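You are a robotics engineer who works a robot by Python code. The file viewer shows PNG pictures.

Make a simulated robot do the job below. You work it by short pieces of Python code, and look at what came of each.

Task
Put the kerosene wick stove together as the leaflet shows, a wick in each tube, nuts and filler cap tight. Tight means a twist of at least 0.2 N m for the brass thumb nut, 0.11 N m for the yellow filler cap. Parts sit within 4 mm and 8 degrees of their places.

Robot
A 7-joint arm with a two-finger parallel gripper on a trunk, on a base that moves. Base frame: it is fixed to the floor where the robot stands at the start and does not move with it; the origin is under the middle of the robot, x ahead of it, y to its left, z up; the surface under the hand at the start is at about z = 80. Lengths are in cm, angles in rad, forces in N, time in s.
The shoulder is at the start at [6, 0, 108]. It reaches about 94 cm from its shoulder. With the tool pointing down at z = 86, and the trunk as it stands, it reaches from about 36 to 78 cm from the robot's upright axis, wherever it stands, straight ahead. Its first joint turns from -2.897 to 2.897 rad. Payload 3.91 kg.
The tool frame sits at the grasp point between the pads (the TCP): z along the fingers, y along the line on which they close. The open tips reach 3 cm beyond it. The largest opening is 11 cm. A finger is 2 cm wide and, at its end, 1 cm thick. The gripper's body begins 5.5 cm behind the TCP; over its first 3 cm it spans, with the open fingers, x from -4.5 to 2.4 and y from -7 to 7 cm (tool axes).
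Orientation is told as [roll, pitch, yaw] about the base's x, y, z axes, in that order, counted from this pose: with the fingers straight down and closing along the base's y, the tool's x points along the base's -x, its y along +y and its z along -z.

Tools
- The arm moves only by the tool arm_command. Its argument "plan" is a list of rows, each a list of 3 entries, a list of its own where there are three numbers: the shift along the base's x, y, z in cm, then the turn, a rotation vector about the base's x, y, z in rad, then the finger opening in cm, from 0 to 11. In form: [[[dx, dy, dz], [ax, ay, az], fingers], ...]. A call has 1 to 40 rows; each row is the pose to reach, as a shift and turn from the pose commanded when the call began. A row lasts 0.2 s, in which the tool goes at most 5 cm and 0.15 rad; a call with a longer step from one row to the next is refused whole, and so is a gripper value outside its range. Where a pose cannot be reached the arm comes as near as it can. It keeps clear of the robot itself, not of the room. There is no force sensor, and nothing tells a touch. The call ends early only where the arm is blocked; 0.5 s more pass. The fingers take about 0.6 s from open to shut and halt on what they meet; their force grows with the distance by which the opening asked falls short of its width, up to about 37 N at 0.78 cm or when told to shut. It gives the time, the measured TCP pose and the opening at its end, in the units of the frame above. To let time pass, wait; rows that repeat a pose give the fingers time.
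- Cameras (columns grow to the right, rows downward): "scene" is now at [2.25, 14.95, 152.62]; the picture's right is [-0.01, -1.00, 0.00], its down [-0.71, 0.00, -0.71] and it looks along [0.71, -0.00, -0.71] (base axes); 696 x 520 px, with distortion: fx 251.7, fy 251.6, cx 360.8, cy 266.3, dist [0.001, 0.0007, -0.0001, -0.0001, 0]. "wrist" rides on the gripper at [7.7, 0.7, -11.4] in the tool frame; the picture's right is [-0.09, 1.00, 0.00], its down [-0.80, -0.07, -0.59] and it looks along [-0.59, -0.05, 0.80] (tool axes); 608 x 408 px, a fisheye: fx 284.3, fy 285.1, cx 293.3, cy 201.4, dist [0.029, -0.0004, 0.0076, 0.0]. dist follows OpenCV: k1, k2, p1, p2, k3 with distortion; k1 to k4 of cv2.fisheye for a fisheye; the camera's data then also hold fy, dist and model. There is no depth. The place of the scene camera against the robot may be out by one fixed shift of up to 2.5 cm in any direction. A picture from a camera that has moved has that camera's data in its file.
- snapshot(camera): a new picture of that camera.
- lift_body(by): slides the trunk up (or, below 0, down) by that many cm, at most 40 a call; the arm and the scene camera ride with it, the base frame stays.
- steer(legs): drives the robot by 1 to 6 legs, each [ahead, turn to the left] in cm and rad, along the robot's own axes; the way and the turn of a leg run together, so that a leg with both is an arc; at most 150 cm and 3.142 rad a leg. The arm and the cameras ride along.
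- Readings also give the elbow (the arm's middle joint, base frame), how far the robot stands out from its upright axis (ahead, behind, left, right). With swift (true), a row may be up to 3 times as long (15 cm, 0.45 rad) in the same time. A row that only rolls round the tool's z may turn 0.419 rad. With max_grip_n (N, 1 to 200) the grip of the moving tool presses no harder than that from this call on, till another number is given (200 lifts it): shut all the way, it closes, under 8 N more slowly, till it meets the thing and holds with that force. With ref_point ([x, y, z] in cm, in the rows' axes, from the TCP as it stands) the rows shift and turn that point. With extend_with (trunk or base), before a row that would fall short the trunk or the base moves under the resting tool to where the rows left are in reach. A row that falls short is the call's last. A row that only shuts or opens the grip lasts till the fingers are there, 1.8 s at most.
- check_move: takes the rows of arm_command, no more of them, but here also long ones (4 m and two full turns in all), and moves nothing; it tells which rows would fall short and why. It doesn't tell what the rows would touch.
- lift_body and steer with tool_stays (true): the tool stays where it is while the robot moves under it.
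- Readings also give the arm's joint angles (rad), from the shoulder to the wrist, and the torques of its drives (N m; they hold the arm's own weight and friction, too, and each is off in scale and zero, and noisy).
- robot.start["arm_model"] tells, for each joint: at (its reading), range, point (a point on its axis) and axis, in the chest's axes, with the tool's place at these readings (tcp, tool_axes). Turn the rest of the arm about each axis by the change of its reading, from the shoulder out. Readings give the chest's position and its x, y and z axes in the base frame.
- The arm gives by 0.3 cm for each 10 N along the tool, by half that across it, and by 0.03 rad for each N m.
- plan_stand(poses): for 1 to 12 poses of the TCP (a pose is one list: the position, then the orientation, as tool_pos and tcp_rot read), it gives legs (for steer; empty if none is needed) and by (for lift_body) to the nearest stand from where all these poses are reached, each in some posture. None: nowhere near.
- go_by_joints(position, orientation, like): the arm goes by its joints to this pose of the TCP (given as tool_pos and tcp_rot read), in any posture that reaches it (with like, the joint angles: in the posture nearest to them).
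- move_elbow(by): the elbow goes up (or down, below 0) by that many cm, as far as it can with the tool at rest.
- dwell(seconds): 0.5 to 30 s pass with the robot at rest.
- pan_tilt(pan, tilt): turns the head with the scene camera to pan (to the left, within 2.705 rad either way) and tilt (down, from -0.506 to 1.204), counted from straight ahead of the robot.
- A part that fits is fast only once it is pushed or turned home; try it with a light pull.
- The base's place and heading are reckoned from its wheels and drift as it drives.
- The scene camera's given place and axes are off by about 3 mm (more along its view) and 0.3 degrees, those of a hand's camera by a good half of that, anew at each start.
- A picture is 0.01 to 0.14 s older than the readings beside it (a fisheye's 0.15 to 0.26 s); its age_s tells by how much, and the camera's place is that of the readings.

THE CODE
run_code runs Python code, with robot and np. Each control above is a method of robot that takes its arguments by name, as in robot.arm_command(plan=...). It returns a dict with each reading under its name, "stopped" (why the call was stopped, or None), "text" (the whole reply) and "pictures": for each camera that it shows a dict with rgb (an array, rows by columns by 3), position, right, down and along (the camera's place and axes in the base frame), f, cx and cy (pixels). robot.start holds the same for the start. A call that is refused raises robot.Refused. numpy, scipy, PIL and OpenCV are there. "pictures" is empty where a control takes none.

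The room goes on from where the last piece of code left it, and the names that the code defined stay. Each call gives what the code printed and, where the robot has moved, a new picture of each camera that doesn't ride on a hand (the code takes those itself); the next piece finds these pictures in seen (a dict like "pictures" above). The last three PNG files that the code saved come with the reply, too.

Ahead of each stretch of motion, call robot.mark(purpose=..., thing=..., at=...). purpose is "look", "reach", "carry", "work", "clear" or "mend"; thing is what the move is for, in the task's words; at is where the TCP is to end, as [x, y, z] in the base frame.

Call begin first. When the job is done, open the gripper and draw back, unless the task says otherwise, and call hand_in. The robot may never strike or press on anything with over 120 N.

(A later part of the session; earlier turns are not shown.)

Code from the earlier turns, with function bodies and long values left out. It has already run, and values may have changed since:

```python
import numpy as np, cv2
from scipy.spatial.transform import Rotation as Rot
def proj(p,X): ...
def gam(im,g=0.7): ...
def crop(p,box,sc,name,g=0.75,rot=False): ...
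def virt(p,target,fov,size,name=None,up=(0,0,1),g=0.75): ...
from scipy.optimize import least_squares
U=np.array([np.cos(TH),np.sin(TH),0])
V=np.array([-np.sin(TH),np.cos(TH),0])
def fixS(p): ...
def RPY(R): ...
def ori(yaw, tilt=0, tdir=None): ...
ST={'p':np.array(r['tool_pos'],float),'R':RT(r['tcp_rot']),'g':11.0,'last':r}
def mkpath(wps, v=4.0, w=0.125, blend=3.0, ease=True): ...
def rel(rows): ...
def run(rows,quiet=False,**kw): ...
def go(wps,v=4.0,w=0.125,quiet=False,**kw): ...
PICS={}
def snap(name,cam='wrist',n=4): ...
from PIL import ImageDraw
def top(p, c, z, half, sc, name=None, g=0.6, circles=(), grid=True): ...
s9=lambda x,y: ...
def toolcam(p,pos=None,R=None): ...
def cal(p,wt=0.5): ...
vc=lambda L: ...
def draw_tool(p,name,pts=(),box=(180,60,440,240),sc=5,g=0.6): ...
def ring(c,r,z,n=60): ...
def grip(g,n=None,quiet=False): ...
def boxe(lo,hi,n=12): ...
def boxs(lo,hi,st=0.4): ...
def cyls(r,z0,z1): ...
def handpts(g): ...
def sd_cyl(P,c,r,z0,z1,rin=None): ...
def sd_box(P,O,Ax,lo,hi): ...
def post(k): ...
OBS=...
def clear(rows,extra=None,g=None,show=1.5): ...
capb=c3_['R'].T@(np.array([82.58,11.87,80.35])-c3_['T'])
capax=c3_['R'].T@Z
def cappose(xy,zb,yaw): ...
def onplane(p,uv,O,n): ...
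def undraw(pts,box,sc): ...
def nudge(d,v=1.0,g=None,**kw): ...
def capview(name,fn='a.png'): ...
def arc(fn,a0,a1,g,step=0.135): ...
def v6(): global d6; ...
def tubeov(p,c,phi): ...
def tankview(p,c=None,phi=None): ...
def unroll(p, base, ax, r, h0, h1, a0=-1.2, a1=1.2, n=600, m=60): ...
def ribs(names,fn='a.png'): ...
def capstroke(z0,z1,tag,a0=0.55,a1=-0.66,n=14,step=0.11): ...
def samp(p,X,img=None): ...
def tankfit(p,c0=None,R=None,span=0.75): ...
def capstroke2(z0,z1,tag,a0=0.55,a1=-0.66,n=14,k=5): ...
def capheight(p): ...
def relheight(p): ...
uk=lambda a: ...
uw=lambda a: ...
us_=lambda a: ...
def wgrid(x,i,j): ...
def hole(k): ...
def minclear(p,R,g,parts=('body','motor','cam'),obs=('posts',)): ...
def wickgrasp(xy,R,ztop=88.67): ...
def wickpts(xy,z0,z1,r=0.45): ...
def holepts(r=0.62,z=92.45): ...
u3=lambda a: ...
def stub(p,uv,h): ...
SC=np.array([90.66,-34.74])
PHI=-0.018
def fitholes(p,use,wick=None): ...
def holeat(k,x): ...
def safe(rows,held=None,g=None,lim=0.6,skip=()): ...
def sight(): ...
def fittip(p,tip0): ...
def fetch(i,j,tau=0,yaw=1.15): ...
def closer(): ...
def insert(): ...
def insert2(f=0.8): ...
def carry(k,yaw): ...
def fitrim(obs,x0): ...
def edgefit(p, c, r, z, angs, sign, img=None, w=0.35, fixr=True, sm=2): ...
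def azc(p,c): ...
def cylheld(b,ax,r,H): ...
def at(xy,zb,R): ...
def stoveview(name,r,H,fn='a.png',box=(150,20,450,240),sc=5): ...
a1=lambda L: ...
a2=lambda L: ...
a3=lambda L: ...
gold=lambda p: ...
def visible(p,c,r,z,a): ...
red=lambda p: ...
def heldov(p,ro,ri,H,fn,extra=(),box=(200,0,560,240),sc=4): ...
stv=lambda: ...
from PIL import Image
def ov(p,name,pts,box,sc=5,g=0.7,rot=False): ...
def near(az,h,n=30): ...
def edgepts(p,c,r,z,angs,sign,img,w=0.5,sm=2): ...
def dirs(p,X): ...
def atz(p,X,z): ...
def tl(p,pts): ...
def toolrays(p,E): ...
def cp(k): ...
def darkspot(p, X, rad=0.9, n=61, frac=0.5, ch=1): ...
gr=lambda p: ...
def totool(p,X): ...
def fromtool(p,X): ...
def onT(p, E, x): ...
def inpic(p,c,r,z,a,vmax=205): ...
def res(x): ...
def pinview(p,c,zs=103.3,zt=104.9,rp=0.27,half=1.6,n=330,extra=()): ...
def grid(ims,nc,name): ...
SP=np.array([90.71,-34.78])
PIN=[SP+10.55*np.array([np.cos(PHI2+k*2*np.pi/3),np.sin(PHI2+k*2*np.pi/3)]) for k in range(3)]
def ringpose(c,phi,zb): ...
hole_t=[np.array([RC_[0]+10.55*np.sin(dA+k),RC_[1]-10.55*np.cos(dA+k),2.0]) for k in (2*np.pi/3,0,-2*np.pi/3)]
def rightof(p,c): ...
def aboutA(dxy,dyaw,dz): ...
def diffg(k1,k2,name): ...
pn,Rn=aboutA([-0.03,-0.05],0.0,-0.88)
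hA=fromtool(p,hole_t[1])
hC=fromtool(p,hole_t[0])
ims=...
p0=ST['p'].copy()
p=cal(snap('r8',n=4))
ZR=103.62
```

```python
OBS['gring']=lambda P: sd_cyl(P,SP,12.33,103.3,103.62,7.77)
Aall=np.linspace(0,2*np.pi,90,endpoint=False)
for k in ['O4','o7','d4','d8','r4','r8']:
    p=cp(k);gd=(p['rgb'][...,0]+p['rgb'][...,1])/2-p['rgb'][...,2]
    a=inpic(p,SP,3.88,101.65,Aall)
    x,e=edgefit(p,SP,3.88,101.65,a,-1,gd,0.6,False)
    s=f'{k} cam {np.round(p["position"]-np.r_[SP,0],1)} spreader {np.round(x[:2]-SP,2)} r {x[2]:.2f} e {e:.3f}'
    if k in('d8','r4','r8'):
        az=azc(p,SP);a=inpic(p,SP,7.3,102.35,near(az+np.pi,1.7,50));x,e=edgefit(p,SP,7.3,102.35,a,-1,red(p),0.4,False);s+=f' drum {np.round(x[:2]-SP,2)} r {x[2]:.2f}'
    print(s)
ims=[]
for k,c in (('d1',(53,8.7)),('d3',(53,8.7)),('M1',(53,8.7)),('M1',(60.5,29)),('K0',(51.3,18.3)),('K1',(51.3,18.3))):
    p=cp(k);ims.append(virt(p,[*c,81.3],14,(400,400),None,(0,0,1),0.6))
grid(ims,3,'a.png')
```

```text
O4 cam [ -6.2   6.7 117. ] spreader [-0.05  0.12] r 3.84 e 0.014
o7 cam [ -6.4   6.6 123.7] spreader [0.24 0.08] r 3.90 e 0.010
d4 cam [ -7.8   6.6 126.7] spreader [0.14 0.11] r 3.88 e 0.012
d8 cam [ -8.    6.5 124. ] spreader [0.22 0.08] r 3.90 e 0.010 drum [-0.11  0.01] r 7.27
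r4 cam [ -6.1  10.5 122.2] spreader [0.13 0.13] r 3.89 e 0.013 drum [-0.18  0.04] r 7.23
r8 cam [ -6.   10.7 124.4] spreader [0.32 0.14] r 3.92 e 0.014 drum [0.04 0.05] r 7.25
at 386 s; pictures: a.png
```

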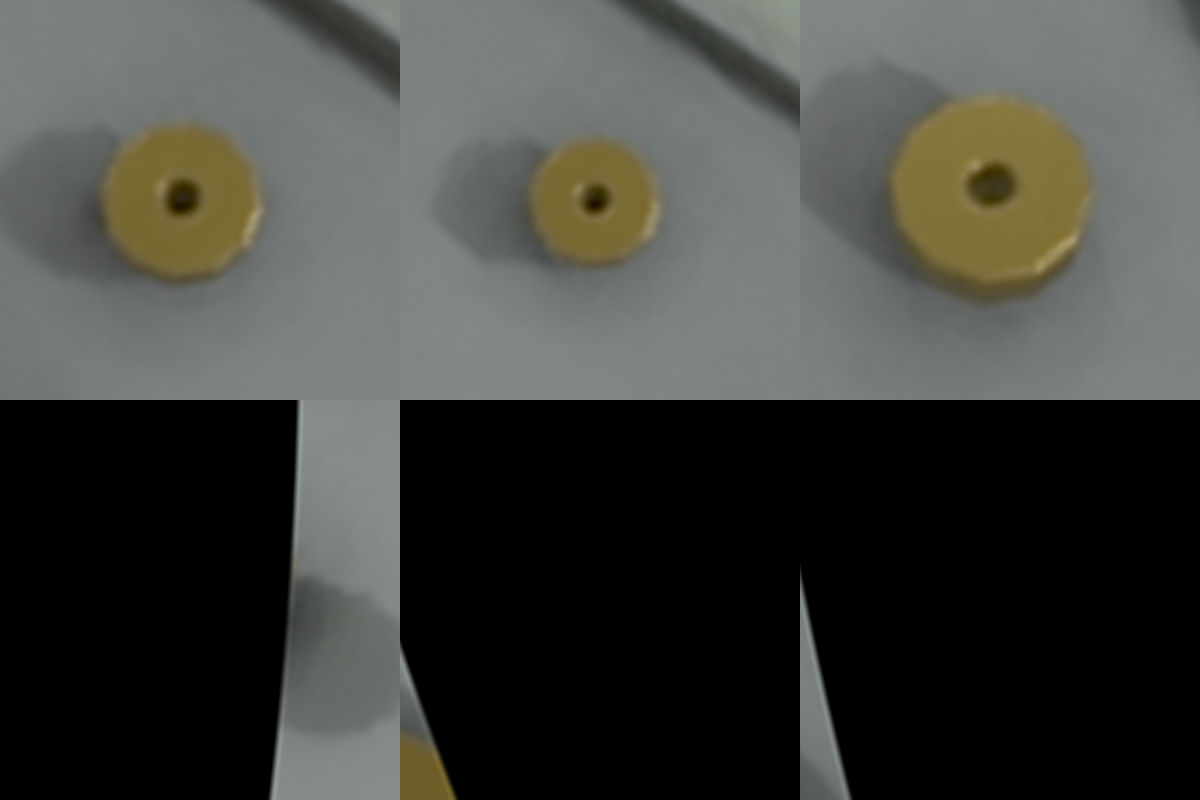

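```python
S=fixS(snap('S6','scene',8))
NUT=[np.array(c) for c in ((53,8.7),(51.3,18.3),(60.5,29))]
for i,c in enumerate(NUT):
    o=[]
    for k,p in PICS.items():
        if p['rgb'].shape[1]!=608: continue
        X=np.r_[c,81.5];uv=proj(p,X[None])[0];d=X-p['position']
        if 20<uv[0]<590 and 15<uv[1]<215 and np.linalg.norm(d)<40 and np.dot(d,p['along'])>0: o.append((k,int(np.linalg.norm(d)),int(np.degrees(np.arctan2(np.hypot(*d[:2]),-d[2])))))
    print(i,o)
grid([virt(S,[*c,81.3],5,(400,400),None,(0,0,1),0.6) for c in NUT],3,'a.png')
```

```text
0 [('C1', 37, 58), ('M1', 21, 24), ('M2', 21, 24), ('N1', 22, 48), ('N2', 22, 48), ('O1', 34, 41), ('O2', 30, 47), ('d1', 27, 13), ('d2', 22, 17), ('d3', 34, 11)]
1 [('N1', 16, 28), ('N2', 16, 28)]
2 [('K0', 31, 30), ('K1', 26, 38), ('K2', 26, 38), ('G10', 24, 30), ('G01', 27, 40), ('G11', 24, 33), ('G02', 28, 43), ('G12', 26, 38)]
at 386 s; pictures: a.png
```

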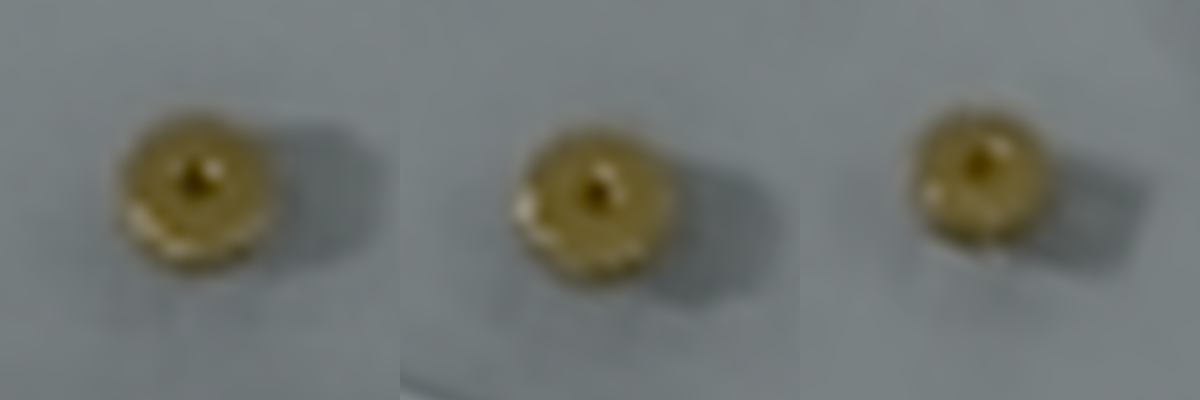

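```python
ims=[]
for k,i in (('N1',0),('O2',0),('C1',0),('N1',1),('G02',2),('G10',2)):
    p=cp(k);X=np.r_[NUT[i],81.3];d=np.linalg.norm(X-p['position']);ims.append(virt(p,X,2*np.degrees(np.arctan(2.5/d)),(400,400),None,(0,0,1),0.6))
grid(ims,3,'a.png')
def triang(obs):
    A=np.zeros((3,3));b=np.zeros(3)
    for o,X in obs:
        d=(X-o)/np.linalg.norm(X-o);M=np.eye(3)-np.outer(d,d);A+=M;b+=M@o
    return np.linalg.solve(A,b)
for i,ks in ((0,['M1','N1','O1','d1','d2','d3']),(1,['N1']),(2,['K0','K1','G10','G11','G02','G12'])):
    obs=[]
    for k in ks:
        p=cp(k);X,r_=darkspot(p,np.r_[NUT[i],81.6],0.8,ch=0);obs.append((p['position'],X));print(i,k,X.round(2),round(r_,2))
    X,r_=darkspot(S,np.r_[NUT[i],81.6],0.8,ch=0);print('S',X.round(2))
    if len(obs)>1: print('tri',triang(obs))
    print('tri+S',triang(obs+[(S['position'],X)]))
```

```text
0 M1 [53.08  8.59 81.6 ] 0.3
0 N1 [53.2   8.32 81.6 ] 0.28
0 O1 [53.8   8.11 81.6 ] 0.31
0 d1 [53.24  8.52 81.6 ] 0.29
0 d2 [53.04  8.54 81.6 ] 0.3
0 d3 [53.1   8.67 81.6 ] 0.27
S [53.13  8.84 81.6 ]
tri [53.148  8.386 81.283]
tri+S [53.172  8.493 81.442]
1 N1 [51.29 17.99 81.6 ] 0.29
S [51.17 18.34 81.6 ]
tri+S [50.993 18.197 82.153]
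2 K0 [60.95 29.3  81.6 ] 0.24
2 K1 [60.72 29.43 81.6 ] 0.26
2 G10 [60.94 29.4  81.6 ] 0.26
2 G11 [60.94 29.24 81.6 ] 0.28
2 G02 [61.07 29.35 81.6 ] 0.28
2 G12 [60.87 29.26 81.6 ] 0.28
S [60.73 29.68 81.6 ]
tri [60.792 29.362 81.775]
tri+S [60.586 29.417 82.043]
at 386 s; pictures: a.png
```

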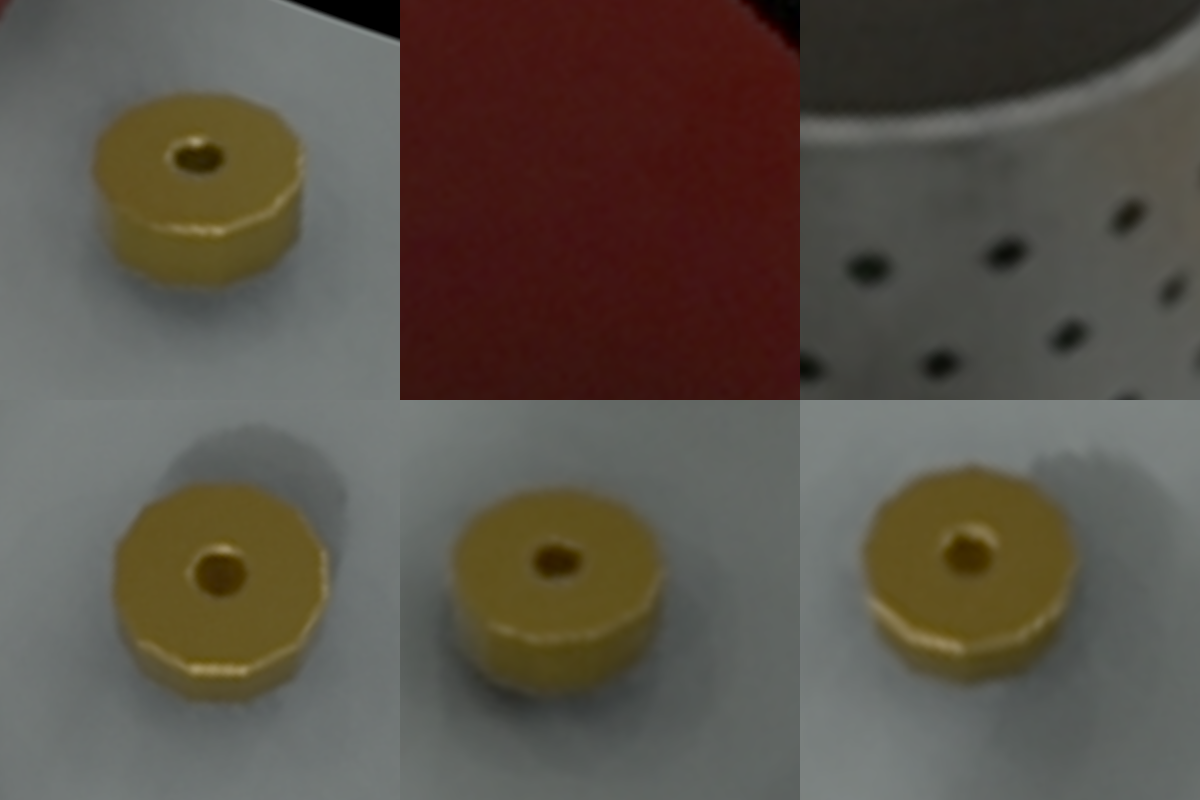

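```python
def nutfit(p,c,z,side=None):
    # far half outline + hole: centre, radius, direction of a corner (mod 30 deg)
    gd=(p['rgb'][...,0]+p['rgb'][...,1])/2-p['rgb'][...,2];az=azc(p,c)
    a=near(az+np.pi,1.75,110);E=edgepts(p,c,1.3,z,a,-1,gd,0.45,3)[:,:2]
    def rs(x):
        d=E-x[:2];th=np.arctan2(d[:,1],d[:,0]);return np.hypot(*d.T)*np.cos((th-x[3])%(np.pi/6)-np.pi/12)-x[2]
    best=min((least_squares(rs,[*c[:2],1.3,t],loss='soft_l1',f_scale=0.02) for t in np.arange(6)*np.pi/36),key=lambda f:f.cost)
    x=best.x.copy();x[3]%=np.pi/6;return x,np.median(abs(best.fun))
for i,ks in ((0,['M1','N1','d1','d2']),(1,['N1']),(2,['K1','G10','G11','G02'])):
    for z in (81.6,81.9):
        for k in ks:
            c=[(53.1,8.6),(51.2,18.1),(60.8,29.35)][i]
            x,e=nutfit(cp(k),np.array(c),z);print(i,z,k,x[:3].round(2),np.degrees(x[3]).round(1),round(e,3))
print(cp('N1')['position']);print(robot.start['arm_model'])
```

```text
0 81.6 M1 [53.1   8.58  1.3 ] 10.0 0.005
0 81.6 N1 [53.22  8.33  1.32] 10.6 0.007
0 81.6 d1 [53.27  8.52  1.31] 10.3 0.008
0 81.6 d2 [53.06  8.54  1.33] 9.5 0.007
0 81.9 M1 [53.13  8.7   1.27] 10.6 0.006
0 81.9 N1 [53.06  8.63  1.29] 10.1 0.008
0 81.9 d1 [53.31  8.57  1.3 ] 10.2 0.008
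0 81.9 d2 [53.13  8.61  1.31] 9.6 0.007
1 81.6 N1 [51.3  17.97  1.32] 5.1 0.004
1 81.9 N1 [51.17 18.08  1.3 ] 5.7 0.005
2 81.6 K1 [60.73 29.41  1.28] 28.5 0.01
2 81.6 G10 [60.96 29.39  1.31] 27.2 0.006
2 81.6 G11 [60.95 29.22  1.3 ] 27.4 0.006
2 81.6 G02 [61.05 29.35  1.31] 26.9 0.008
2 81.9 K1 [60.49 29.39  1.26] 29.1 0.01
2 81.9 G10 [60.78 29.38  1.29] 27.2 0.007
2 81.9 G11 [60.76 29.28  1.28] 28.7 0.006
2 81.9 G02 [60.79 29.46  1.28] 27.7 0.009
[45.259 23.233 96.162]
{'at': [-0.04276, -0.05986, 0.13282, 2.04378, 0.00873, 1.15698, 0.17191], 'range': [[-2.86234, 2.86234], [-1.46608, 2.05949], [-2.56563, 2.56563], [0.03491, 2.56563], [-2.86234, 2.86234], [-2.00713, 2.00713], [-3.00197, 3.00197]], 'point': [[6.0, -0.01, -15.99], [6.0, -0.01, 0.01], [5.32, -0.04, 11.39], [7.44, 0.55, 38.16], [19.04, 2.59, 37.12], [40.51, 6.32, 27.55], [40.51, 6.32, 20.55]], 'axis': [[0.0, 0.0001, -1.0], [-0.0428, 0.9991, 0.0001], [-0.0598, -0.0027, 0.9982], [-0.1744, 0.9846, -0.0078], [0.9022, 0.1566, -0.402], [-0.171, 0.9853, 0.0001], [0.0001, 0.0001, -1.0]], 'slides': [False, False, False, False, False, False, False], 'tcp': [40.51, 6.32, 7.05], 'tool_axes': [[-1.0, 0.0, -0.0001], [0.0, 1.0, 0.0001], [0.0001, 0.0001, -1.0]]}
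at 386 s; pictures: none, as the robot has not moved
```

```python
NUT=[np.array([53.12,8.63]),np.array([51.19,18.06]),np.array([60.75,29.38])];ZN=81.85
Rn0=ori(np.radians(-5))
wps=[(np.array([72,-15,111.5]),ori(-1.35),4.6),(np.r_[NUT[0]+[1.5,-2],94],ori(-0.2),4.2),(np.r_[NUT[0],90],Rn0,4.2),(np.r_[NUT[0],87],Rn0,4.2)]
rows=mkpath(wps,[4,4,2.5,1.0],w=0.135);clear(rows,show=6)
print(robot.check_move(plan=rel(rows))['text'])
robot.mark(purpose='reach',thing='brass thumb nut',at=[float(NUT[0][0]),float(NUT[0][1]),83.7])
r=run(rows);print(r['elbow'])
p=cal(snap('t1'));PICS['t1']=p
x,e=nutfit(p,NUT[0],ZN);print(x[:3],np.degrees(x[3]),e,p['T'],ST['p'])
draw_tool(p,'b.png',[(ring(NUT[0],1.33,ZN,24),'red')],box=(200,40,400,220),sc=4)
```

```text
20 rows {('finger', 'table'): (3.7, 19), ('finger', 'posts'): (5.36, 1), ('finger', 'gring'): (5.94, 1)}
every row is in reach
t 390.7 pos [53.14, 8.76, 86.99] rot [-0.001, -0.002, -0.087] gap 4.19 err [ 0.02  0.13 -0.01] [-0.001 -0.002  0.   ] 
  q [-1.098, 0.597, -0.656, 2.337, 0.871, 0.463, -0.009] tau [0.87, -21.93, -3.73, -5.49, 0.12, -0.1, -0.11]
[35.19, 7.69, 137.85]
[53.126  8.728  1.297] 9.282784070027626 0.006314199258436015 [53.118  8.806 87.013] [53.12  8.63 87.  ]
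at 391 s; pictures: scene, b.png
```

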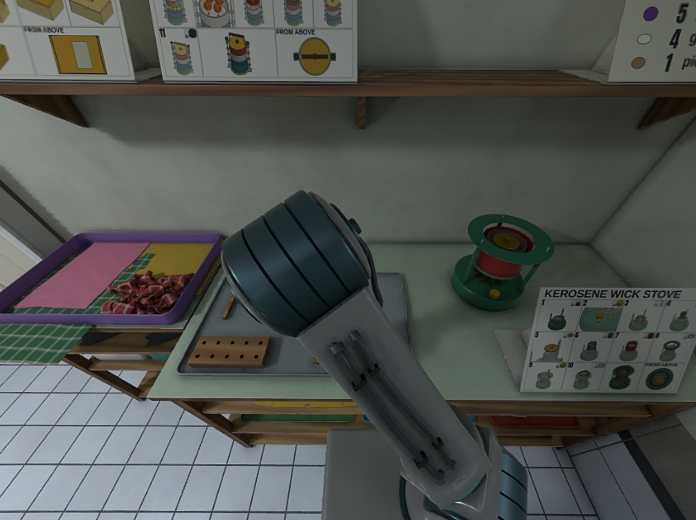

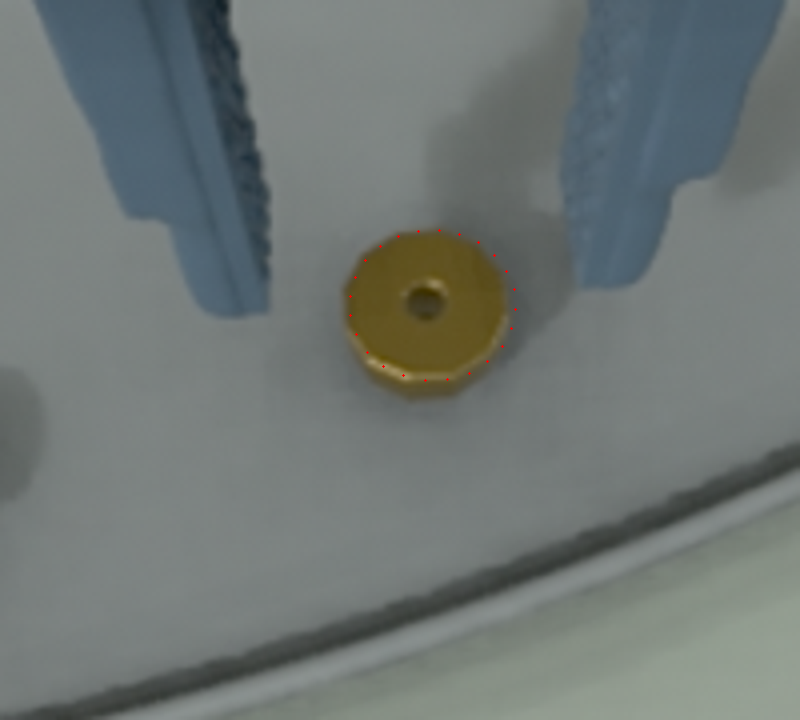

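```python
pg=np.r_[NUT[0]+[0.0,-0.04],83.7]
go([(pg+[0,0,1],Rn0,3.8),(pg,Rn0,3.5)],[1.0,0.6])
grip(0,24)
p=cal(snap('t2'));PICS['t2']=p
x,e=nutfit(p,NUT[0],ZN);print(x[:3],np.degrees(x[3]),e,p['T'],ST['p'])
X,r_=darkspot(p,np.r_[NUT[0],ZN],0.7,ch=0);print('hole in tool',totool(p,X),r_)
draw_tool(p,'b.png',[(ring(X,1.33,ZN,24),'red')],box=(230,90,370,220),sc=6)
```

```text
t 392.4 pos [53.16, 8.43, 83.54] rot [-0.001, -0.002, -0.087] gap 3.53 err [ 0.04 -0.16 -0.16] [-0.001 -0.002  0.   ] 
  q [-0.984, 0.663, -0.522, 2.334, 0.986, 0.374, -0.117] tau [0.6, -23.39, -3.19, -5.12, 0.1, -0.08, -0.09]
t 393.3 pos [53.14, 8.75, 83.61] rot [-0.003, 0.0, -0.085] gap 2.53 err [ 0.02  0.16 -0.09] [-0.003  0.     0.002] 
  q [-0.988, 0.663, -0.525, 2.334, 0.983, 0.377, -0.112] tau [0.6, -22.94, -3.6, -4.82, 0.03, -0.02, -0.04]
[53.188  8.692  1.306] 9.96085142230695 0.0089822738529578 [53.115  8.681 83.679] [53.12  8.59 83.7 ]
hole in tool [-0.085  0.044  1.829] 0.26975789722718596
at 393 s; pictures: scene, b.png
```

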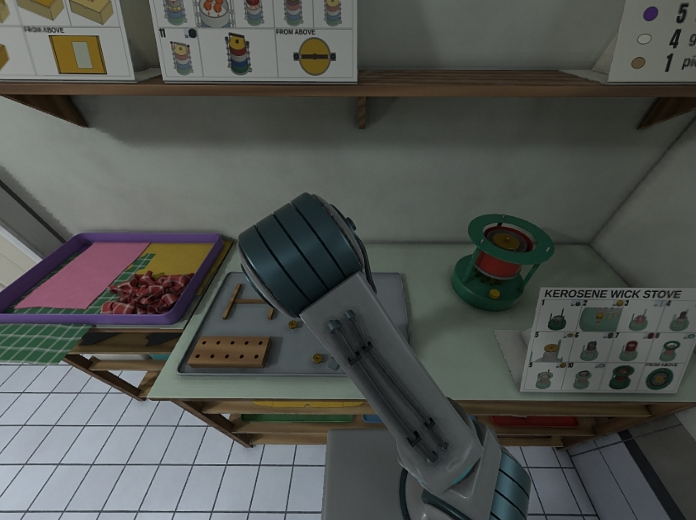

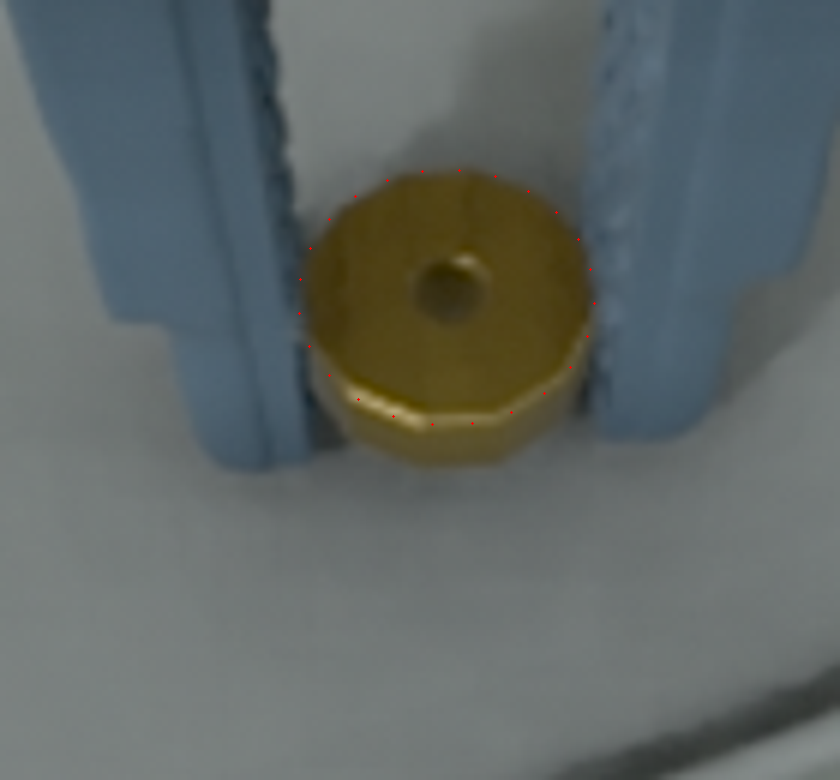

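```python
NB=np.array([-0.07,0.02,3.33])
def nutpose(c,zb,yaw): R=ori(yaw);return np.r_[c,zb]-R@NB,R
Y0=1.95
cL=PIN[1]+[0,0.03]
p0=ST['p'].copy()
pe,Re=nutpose(cL,108.2,Y0)
wps=[(p0+[0,0,3],Rn0,0),(p0+[3,-3,16],ori(0.45),0),(np.array([72,-12,113.]),ori(1.35),0),(pe+[0,0,1.8],Re,0),(pe,Re,0)]
rows=mkpath(wps,[1.5,3.5,4,3,0.7],w=0.135);held=cylheld(NB,np.array([0,0,-1.]),1.35,1.5);clear(rows[1:],extra=held,g=2.55,show=6)
print(robot.check_move(plan=rel(rows))['text'])
robot.mark(purpose='carry',thing='brass thumb nut',at=[float(cL[0]),float(cL[1]),107.5])
r=run(rows);print(r['elbow'],r["joints allow a turn about the tool's z of"] if "joints allow a turn about the tool's z of" in r else '')
p=cal(snap('t3',n=6));PICS['t3']=p
draw_tool(p,'b.png',[(ring(PIN[1],0.3,104.95,10),'cyan'),(ring(PIN[1],0.37,ZR,10),'yellow'),(ring(fromtool(p,NB),1.33,fromtool(p,NB)[2]+1.5,24),'red')],box=(230,70,370,200),sc=6)
print(p['T'],ST['p'])
```

```text
23 rows {('held', 'table'): (1.99, 0), ('finger', 'table'): (2.32, 0), ('wrist', 'shelf'): (2.35, 19), ('held', 'posts'): (3.33, 22), ('finger', 'posts'): (3.63, 22), ('held', 'gring'): (4.58, 22), ('finger', 'gring'): (4.91, 22)}
every row is in reach
t 398.4 pos [85.73, -25.65, 111.46] rot [-0.001, 0.003, 1.953] gap 2.53 err [ 0.05 -0.09 -0.07] [-0.002 -0.002  0.003] 
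  q [0.017, 0.707, -0.649, 1.175, 0.408, 1.382, -2.382] tau [0.2, -32.29, -4.79, -11.66, 0.04, -0.07, -0.07]
[53.32, -12.27, 135.07] [5.76, -0.698]
[ 85.703 -25.6   111.467] [ 85.68  -25.558 111.53 ]
at 398 s; pictures: scene, b.png
```

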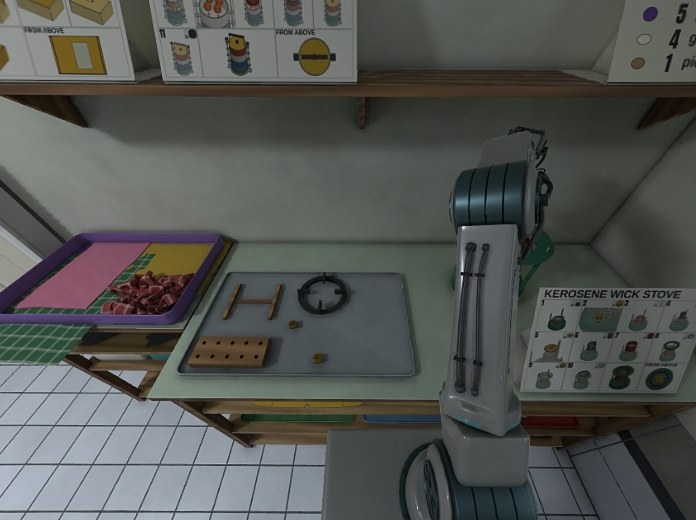

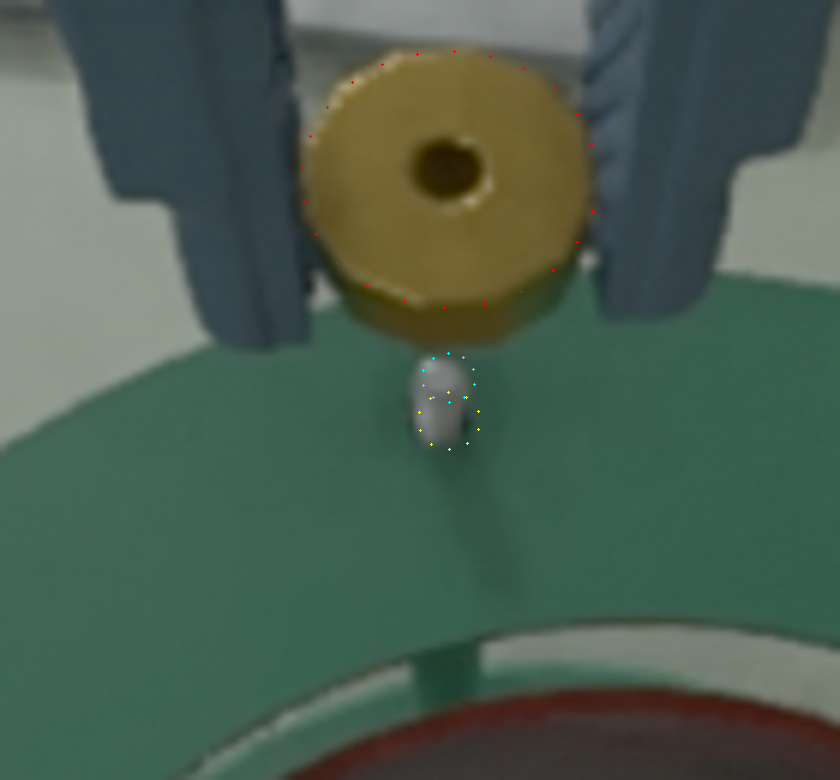

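```python
from scipy.spatial import ConvexHull
from scipy.optimize import minimize
def pinfit(p,c,zr=None,name=None):
    zr=ZR if zr is None else zr
    X=np.r_[c[:2],zr+0.65];o=p['position'];d=np.linalg.norm(X-o);n=200;half=1.1;fov=2*np.degrees(np.arctan(half/d))
    a=(X-o)/d;r=np.cross(a,(0,0,1));r/=np.linalg.norm(r);dn=np.cross(a,r);f=n/2/np.tan(np.radians(fov)/2)
    u,v=np.meshgrid(np.arange(n)-n/2,np.arange(n)-n/2);P=o+a+(u[...,None]*r+v[...,None]*dn)/f
    im,_=samp(p,P);s=im.sum(2)+1;gch=(im[...,1]-im[...,0])/s;ych=(im[...,0]-im[...,2])/s
    bg=np.median(gch);obs=np.clip(1-gch/bg,0,1);valid=cv2.dilate((ych>0.04).astype('uint8'),np.ones((15,15)))==0
    def sil(x):
        Q=np.r_[ring(x,0.3,zr,24),ring(x,0.3,zr+1.25,24),ring(x,0.2,zr+1.35,24)]-o
        uv=np.c_[Q@r/(Q@a)*f+n/2,Q@dn/(Q@a)*f+n/2];return uv[ConvexHull(uv).vertices]
    def cost(x):
        M=np.zeros((n,n),np.uint8);cv2.fillConvexPoly(M,np.round(sil(x)*16).astype(np.int32),255,cv2.LINE_AA,4)
        M=cv2.GaussianBlur(M.astype(np.float32)/255,(0,0),5);return (((M-obs)**2)*valid).sum()
    g=np.arange(-0.5,0.51,0.1);x0=min(((c[0]+i,c[1]+j) for i in g for j in g),key=cost)
    x=minimize(cost,x0,method='Nelder-Mead',options=dict(initial_simplex=np.array(x0)+[[0,0],[.05,0],[0,.05]],xatol=0.003,fatol=0.1)).x
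    if name:
        I=Image.fromarray(gam(im,0.6)).resize((600,600),Image.BICUBIC);D=ImageDraw.Draw(I);D.polygon([tuple(q) for q in sil(x)*3+1],outline='red');I.save(name)
    return x
def heldnut(p,ztop=1.83):
    c=fromtool(p,[0,0,ztop]);x,e=nutfit(p,c[:2],c[2]);X,r_=darkspot(p,np.r_[x[:2],c[2]],0.7,ch=0)
    return totool(p,np.r_[x[:2],c[2]]),x[2],totool(p,X)
p=PICS['t3'];x=pinfit(p,PIN[1],name='a.png');print('pin',x,heldnut(p))
print('pin - nut',x-fromtool(p,NB)[:2])
for k in ('r8',): print(pinfit(PICS[k],PIN[0]),PIN[0])
```

```text
pin [ 85.531 -25.567] (array([-0.113,  0.038,  1.83 ]), np.float64(1.3026979776354628), array([-0.108,  0.044,  1.83 ]))
pin - nut [-0.13  -0.014]
[101.531 -35.052] [101.257 -35.01 ]
at 398 s; pictures: a.png
```

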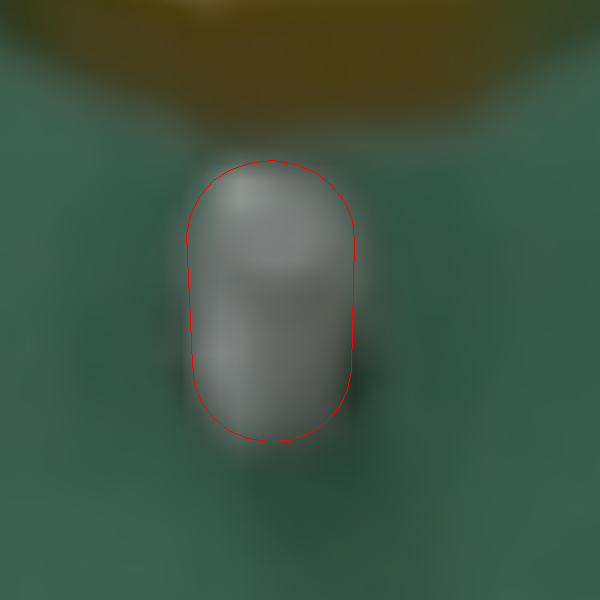

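```python
NB=np.array([-0.11,0.04,3.33])
d=x-fromtool(p,NB)[:2];print(d)
cL=(ST['p']+ST['R']@NB)[:2]+d;print(cL)
def tq(n=1):
    return np.array(ST['last']['joint torques'])
go([(nutpose(cL,106.0,Y0)[0],Re,0),(nutpose(cL,105.2,Y0)[0],Re,0)],[0.7,0.4])
for zb in (104.75,):
    go([(nutpose(cL,zb,Y0)[0],Re,0)],0.25)
p=cal(snap('t4'));PICS['t4']=p;print(p['T'],ST['p'],heldnut(p))
crop(p,(230,70,370,200),6,'b.png',0.6,True)
rs=[robot.snapshot(camera='wrist') for i in range(4)];print([r_.get('joint torques') for r_ in rs])
```

```text
[-0.096 -0.044]
[ 85.506 -25.515]
t 400.0 pos [85.54, -25.47, 108.56] rot [-0.001, 0.003, 1.953] gap 2.53 err [-0.04  0.13  0.03] [-0.002 -0.002  0.003] 
  q [0.014, 0.717, -0.634, 1.241, 0.412, 1.309, -2.395] tau [-0.05, -32.69, -4.5, -11.85, 0.08, -0.02, -0.05]
t 401.2 pos [85.66, -25.57, 107.96] rot [-0.001, 0.003, 1.953] gap 2.53 err [ 0.08  0.03 -0.12] [-0.002 -0.002  0.003] 
  q [0.014, 0.721, -0.628, 1.248, 0.414, 1.297, -2.395] tau [0.25, -32.89, -4.86, -12.27, -0.07, 0.01, -0.03]
[ 85.628 -25.487 107.951] [ 85.584 -25.602 108.08 ] (array([-0.107,  0.04 ,  1.83 ]), np.float64(1.3012606294899338), array([-0.111,  0.044,  1.83 ]))
[None, None, None, None]
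at 401 s; pictures: scene, b.png
```

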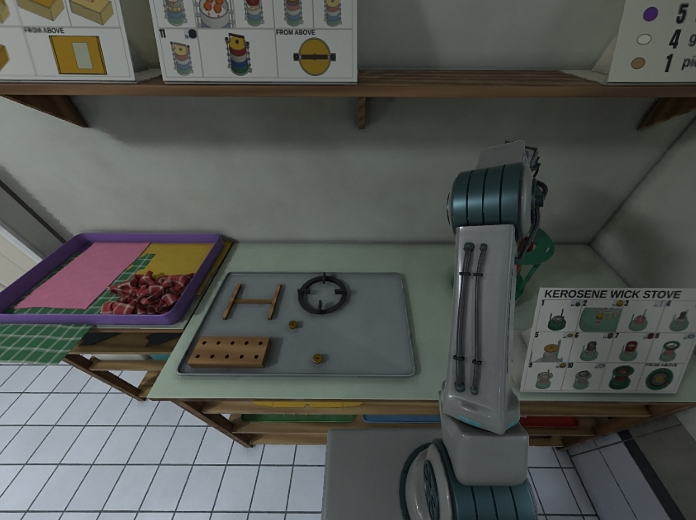

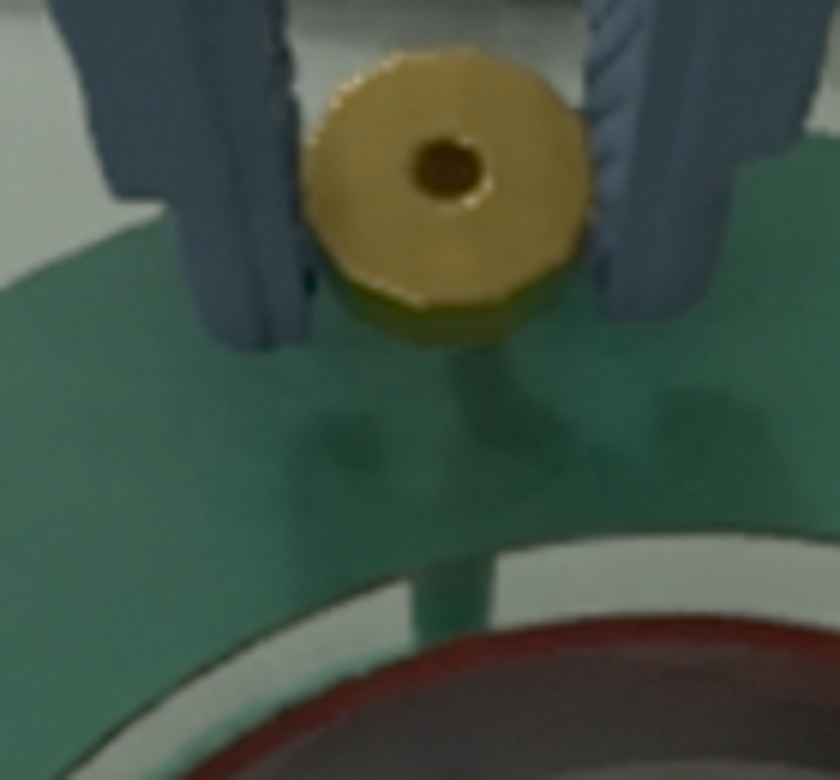

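```python
t0=np.array([-32.8,-12.05])
for zb in (104.45,104.2,103.95,103.7):
    r=go([(nutpose(cL,zb,Y0)[0],Re,0)],0.3)
    t=tq();F=(t[1]-t0[0])/0.6;print(zb,'F',round(F,1))
    if F>2.5: break
```

```text
t 401.8 pos [85.66, -25.68, 107.86] rot [-0.001, 0.003, 1.953] gap 2.53 err [ 0.08 -0.08  0.08] [-0.002 -0.002  0.003] 
  q [0.014, 0.723, -0.628, 1.251, 0.414, 1.292, -2.396] tau [0.48, -32.36, -4.62, -11.48, 0.01, -0.07, -0.08]
104.45 F 0.7
t 402.5 pos [85.59, -25.48, 107.46] rot [-0.001, 0.001, 1.953] gap 2.53 err [ 0.01  0.12 -0.07] [-0.001 -0.001  0.003] 
  q [0.016, 0.726, -0.625, 1.257, 0.415, 1.286, -2.398] tau [1.23, -32.37, -5.09, -12.76, -0.05, -0.24, -0.11]
104.2 F 0.7
t 403.1 pos [85.58, -25.48, 107.46] rot [-0.003, 0.001, 1.953] gap 2.53 err [-0.    0.12  0.18] [ 0.    -0.003  0.003] 
  q [0.017, 0.726, -0.625, 1.255, 0.415, 1.285, -2.398] tau [1.78, -28.98, -4.9, -9.41, -0.27, -0.4, -0.1]
103.95 F 6.4
at 403 s; pictures: scene
```

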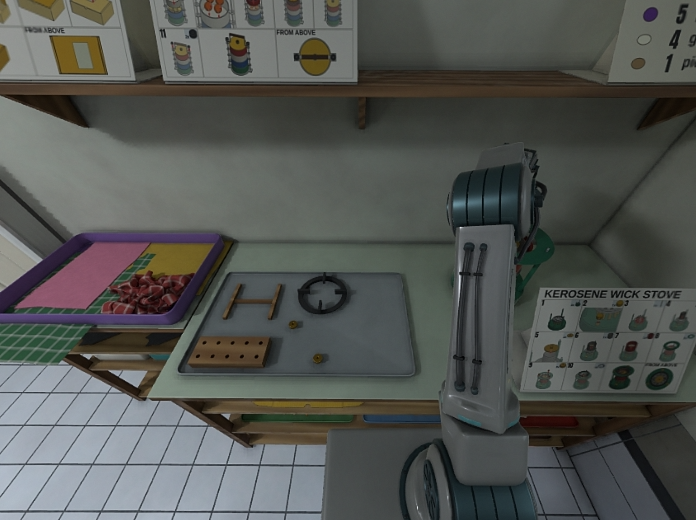

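```python
def turnrows(c,y0,y1,z0,z1,g,step=0.3):
    n=int(np.ceil(abs(y1-y0)/step))+1
    sp=np.ones(n);sp[0]=sp[-1]=0.5;s=np.cumsum(sp)/sp.sum()
    return [(*nutpose(c,z0+(z1-z0)*t,y0+(y1-y0)*t),g) for t in s]
robot.mark(purpose='work',thing='brass thumb nut',at=[float(cL[0]),float(cL[1]),106.95])
rows=turnrows(cL,Y0,Y0-2.8,104.03,103.92,0)
try: r=run(rows)
except robot.Refused as e: print('refused',e)
p=cal(snap('t5'));PICS['t5']=p;print(p['T'],ST['p'],heldnut(p))
c=fromtool(p,[-0.11,0.04,1.83]);x,e=nutfit(p,c[:2],c[2]);print('corner in tool',(np.degrees(x[3]-RPY(p['R'])[2]))%30)
p=PICS['t4'];c=fromtool(p,[-0.11,0.04,1.83]);x,e=nutfit(p,c[:2],c[2]);print('corner in tool before',(np.degrees(x[3]-RPY(p['R'])[2]))%30)
p=PICS['t5'];draw_tool(p,'b.png',[(ring(SP,12.33,ZR),'red'),(ring(SP,7.77,ZR),'red')],box=(100,0,608,240),sc=3)
```

```text
t 405.7 pos [85.56, -25.46, 107.41] rot [0.003, -0.007, -0.846] gap 2.53 err [ 0.16 -0.    0.16] [-0.003 -0.007  0.004] 
  q [-0.218, 0.934, -1.182, 1.269, 0.85, 1.447, 0.159] tau [0.51, -28.25, -8.19, -4.69, -0.51, 0.77, -0.02]
[ 85.57  -25.456 107.382] [ 85.403 -25.458 107.25 ] (array([-0.099,  0.023,  1.831]), np.float64(1.3081836159921292), array([-0.049,  0.01 ,  1.83 ]))
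corner in tool 14.3574070474358
corner in tool before 15.050051138376503
at 406 s; pictures: scene, b.png
```

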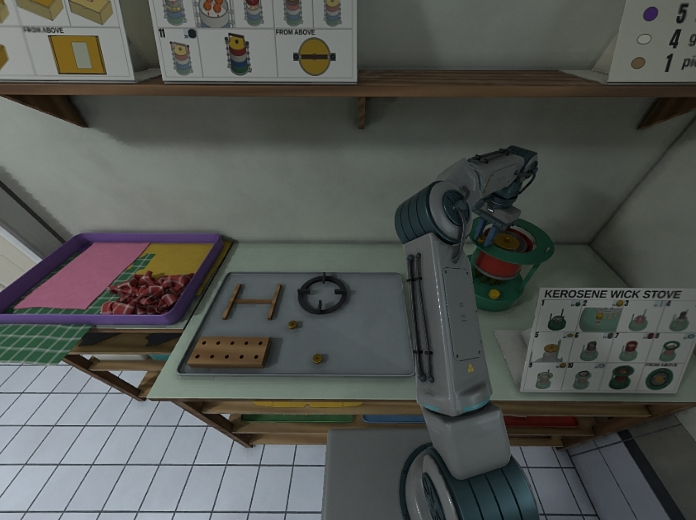

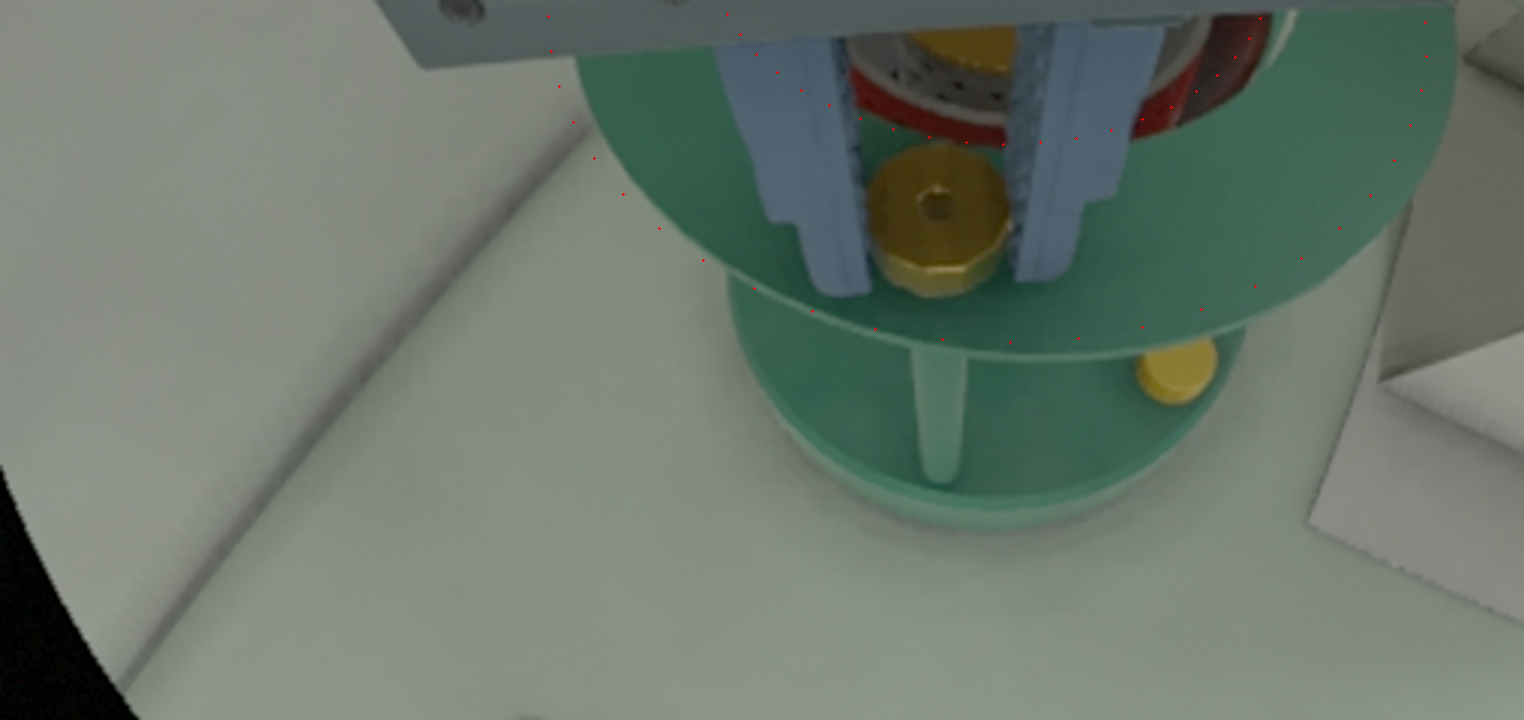

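```python
p=cal(snap('t6'));PICS['t6']=p
S=fixS(snap('S7','scene',6));S0=fixS(PICS['S6'])
capc=SC+9.3*np.array([np.cos(PHI+np.pi),np.sin(PHI+np.pi)])
try: print('cap',capb,capax)
except Exception as e: print(e)
a=gam(S0['rgb'],0.6);b=gam(S['rgb'],0.6)
Image.fromarray(np.hstack([a[195:325,440:570],b[195:325,440:570]])).resize((1300,650),Image.BICUBIC).save('a.png')
draw_tool(p,'b.png',[(ring(SP,12.33,ZR),'red'),(ring(SP,7.77,ZR),'red'),(ring(SC,12,86),'cyan'),(ring(PIN[1],0.65,86,10),'yellow')],box=(100,0,420,240),sc=4)
print(np.abs(PICS['t5']['rgb']-p['rgb']).mean())
```

```text
cap [-0.213  0.     3.384] [-0.207  0.005 -0.978]
0.9410222765092879
at 406 s; pictures: a.png, b.png
```

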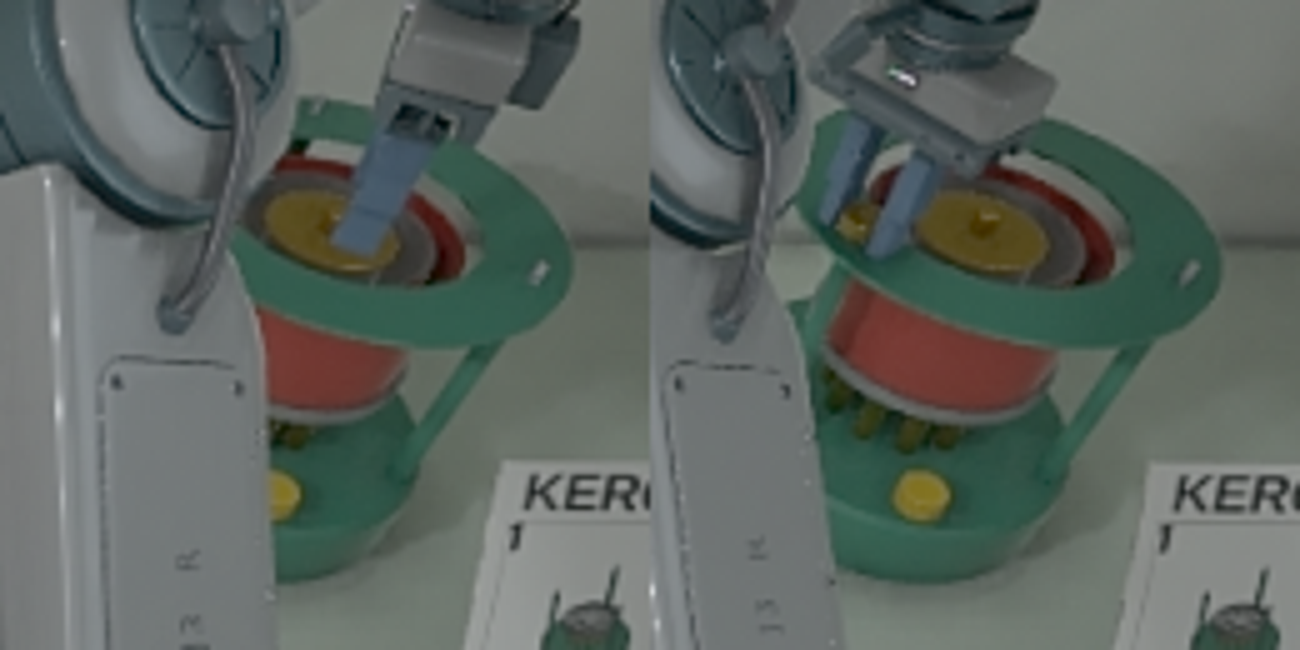

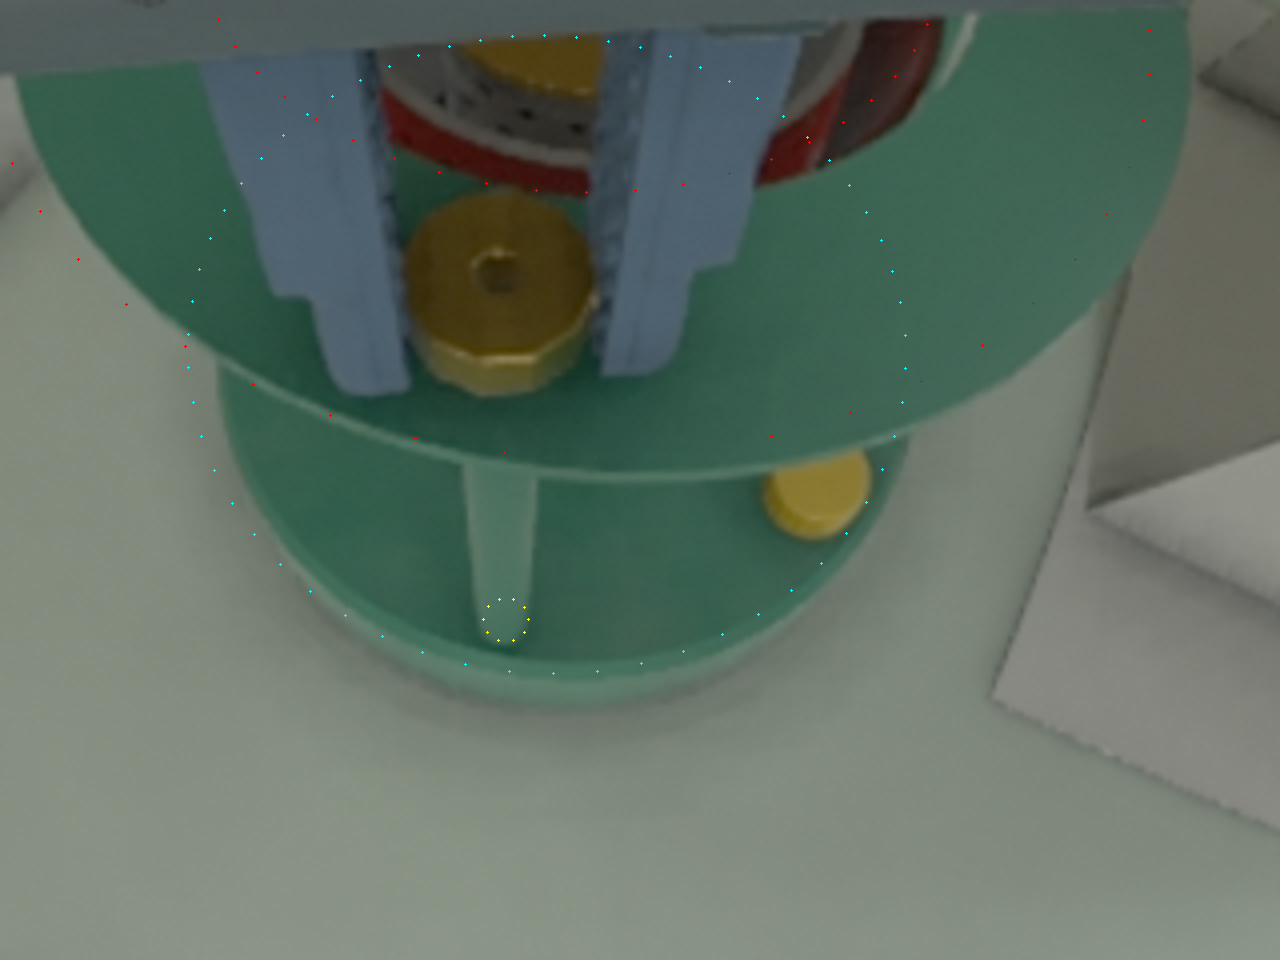

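```python
p=PICS['t6'];print(p.get('age_s'))
wl=np.array([107.5*U+v_*V+[0,0,80] for v_ in np.arange(-70,20,2.)])
draw_tool(p,'a.png',[(wl,'red')],box=(300,0,608,240),sc=3)
cL=cL+[0.08,0.0]
rows=turnrows(cL,Y0-2.8,Y0-5.45,103.94,103.86,0)
r=run(rows+[rows[-1]]);print(r["joints allow a turn about the tool's z of"])
p=cal(snap('t7'));PICS['t7']=p;print(p['T'],ST['p'],heldnut(p))
def corner(p,zt=1.83):
    c=fromtool(p,[NB[0],NB[1],zt]);x,e=nutfit(p,c[:2],c[2]);return round(float((np.degrees(x[3]-RPY(p['R'])[2]))%30),1)
print('corner',corner(p))
draw_tool(p,'b.png',[(ring(SP,12.33,ZR),'red'),(ring(SP,7.77,ZR),'red')],box=(100,0,608,240),sc=3)
```

```text
0.227
t 408.0 pos [85.62, -25.59, 107.36] rot [0.003, -0.001, 2.783] gap 2.53 err [-0.08 -0.07  0.17] [-0.002  0.002 -0.   ] 
  q [-0.264, 1.161, -1.538, 1.25, 1.166, 1.669, 2.691] tau [0.05, -29.81, -9.59, -4.26, 0.37, -0.3, -0.06]
[0.349, -6.109]
[ 85.571 -25.512 107.342] [ 85.703 -25.516 107.19 ] (array([-0.084,  0.016,  1.83 ]), np.float64(1.3162033490100336), array([-0.118,  0.013,  1.83 ]))
corner 15.6
at 408 s; pictures: scene, a.png, b.png
```

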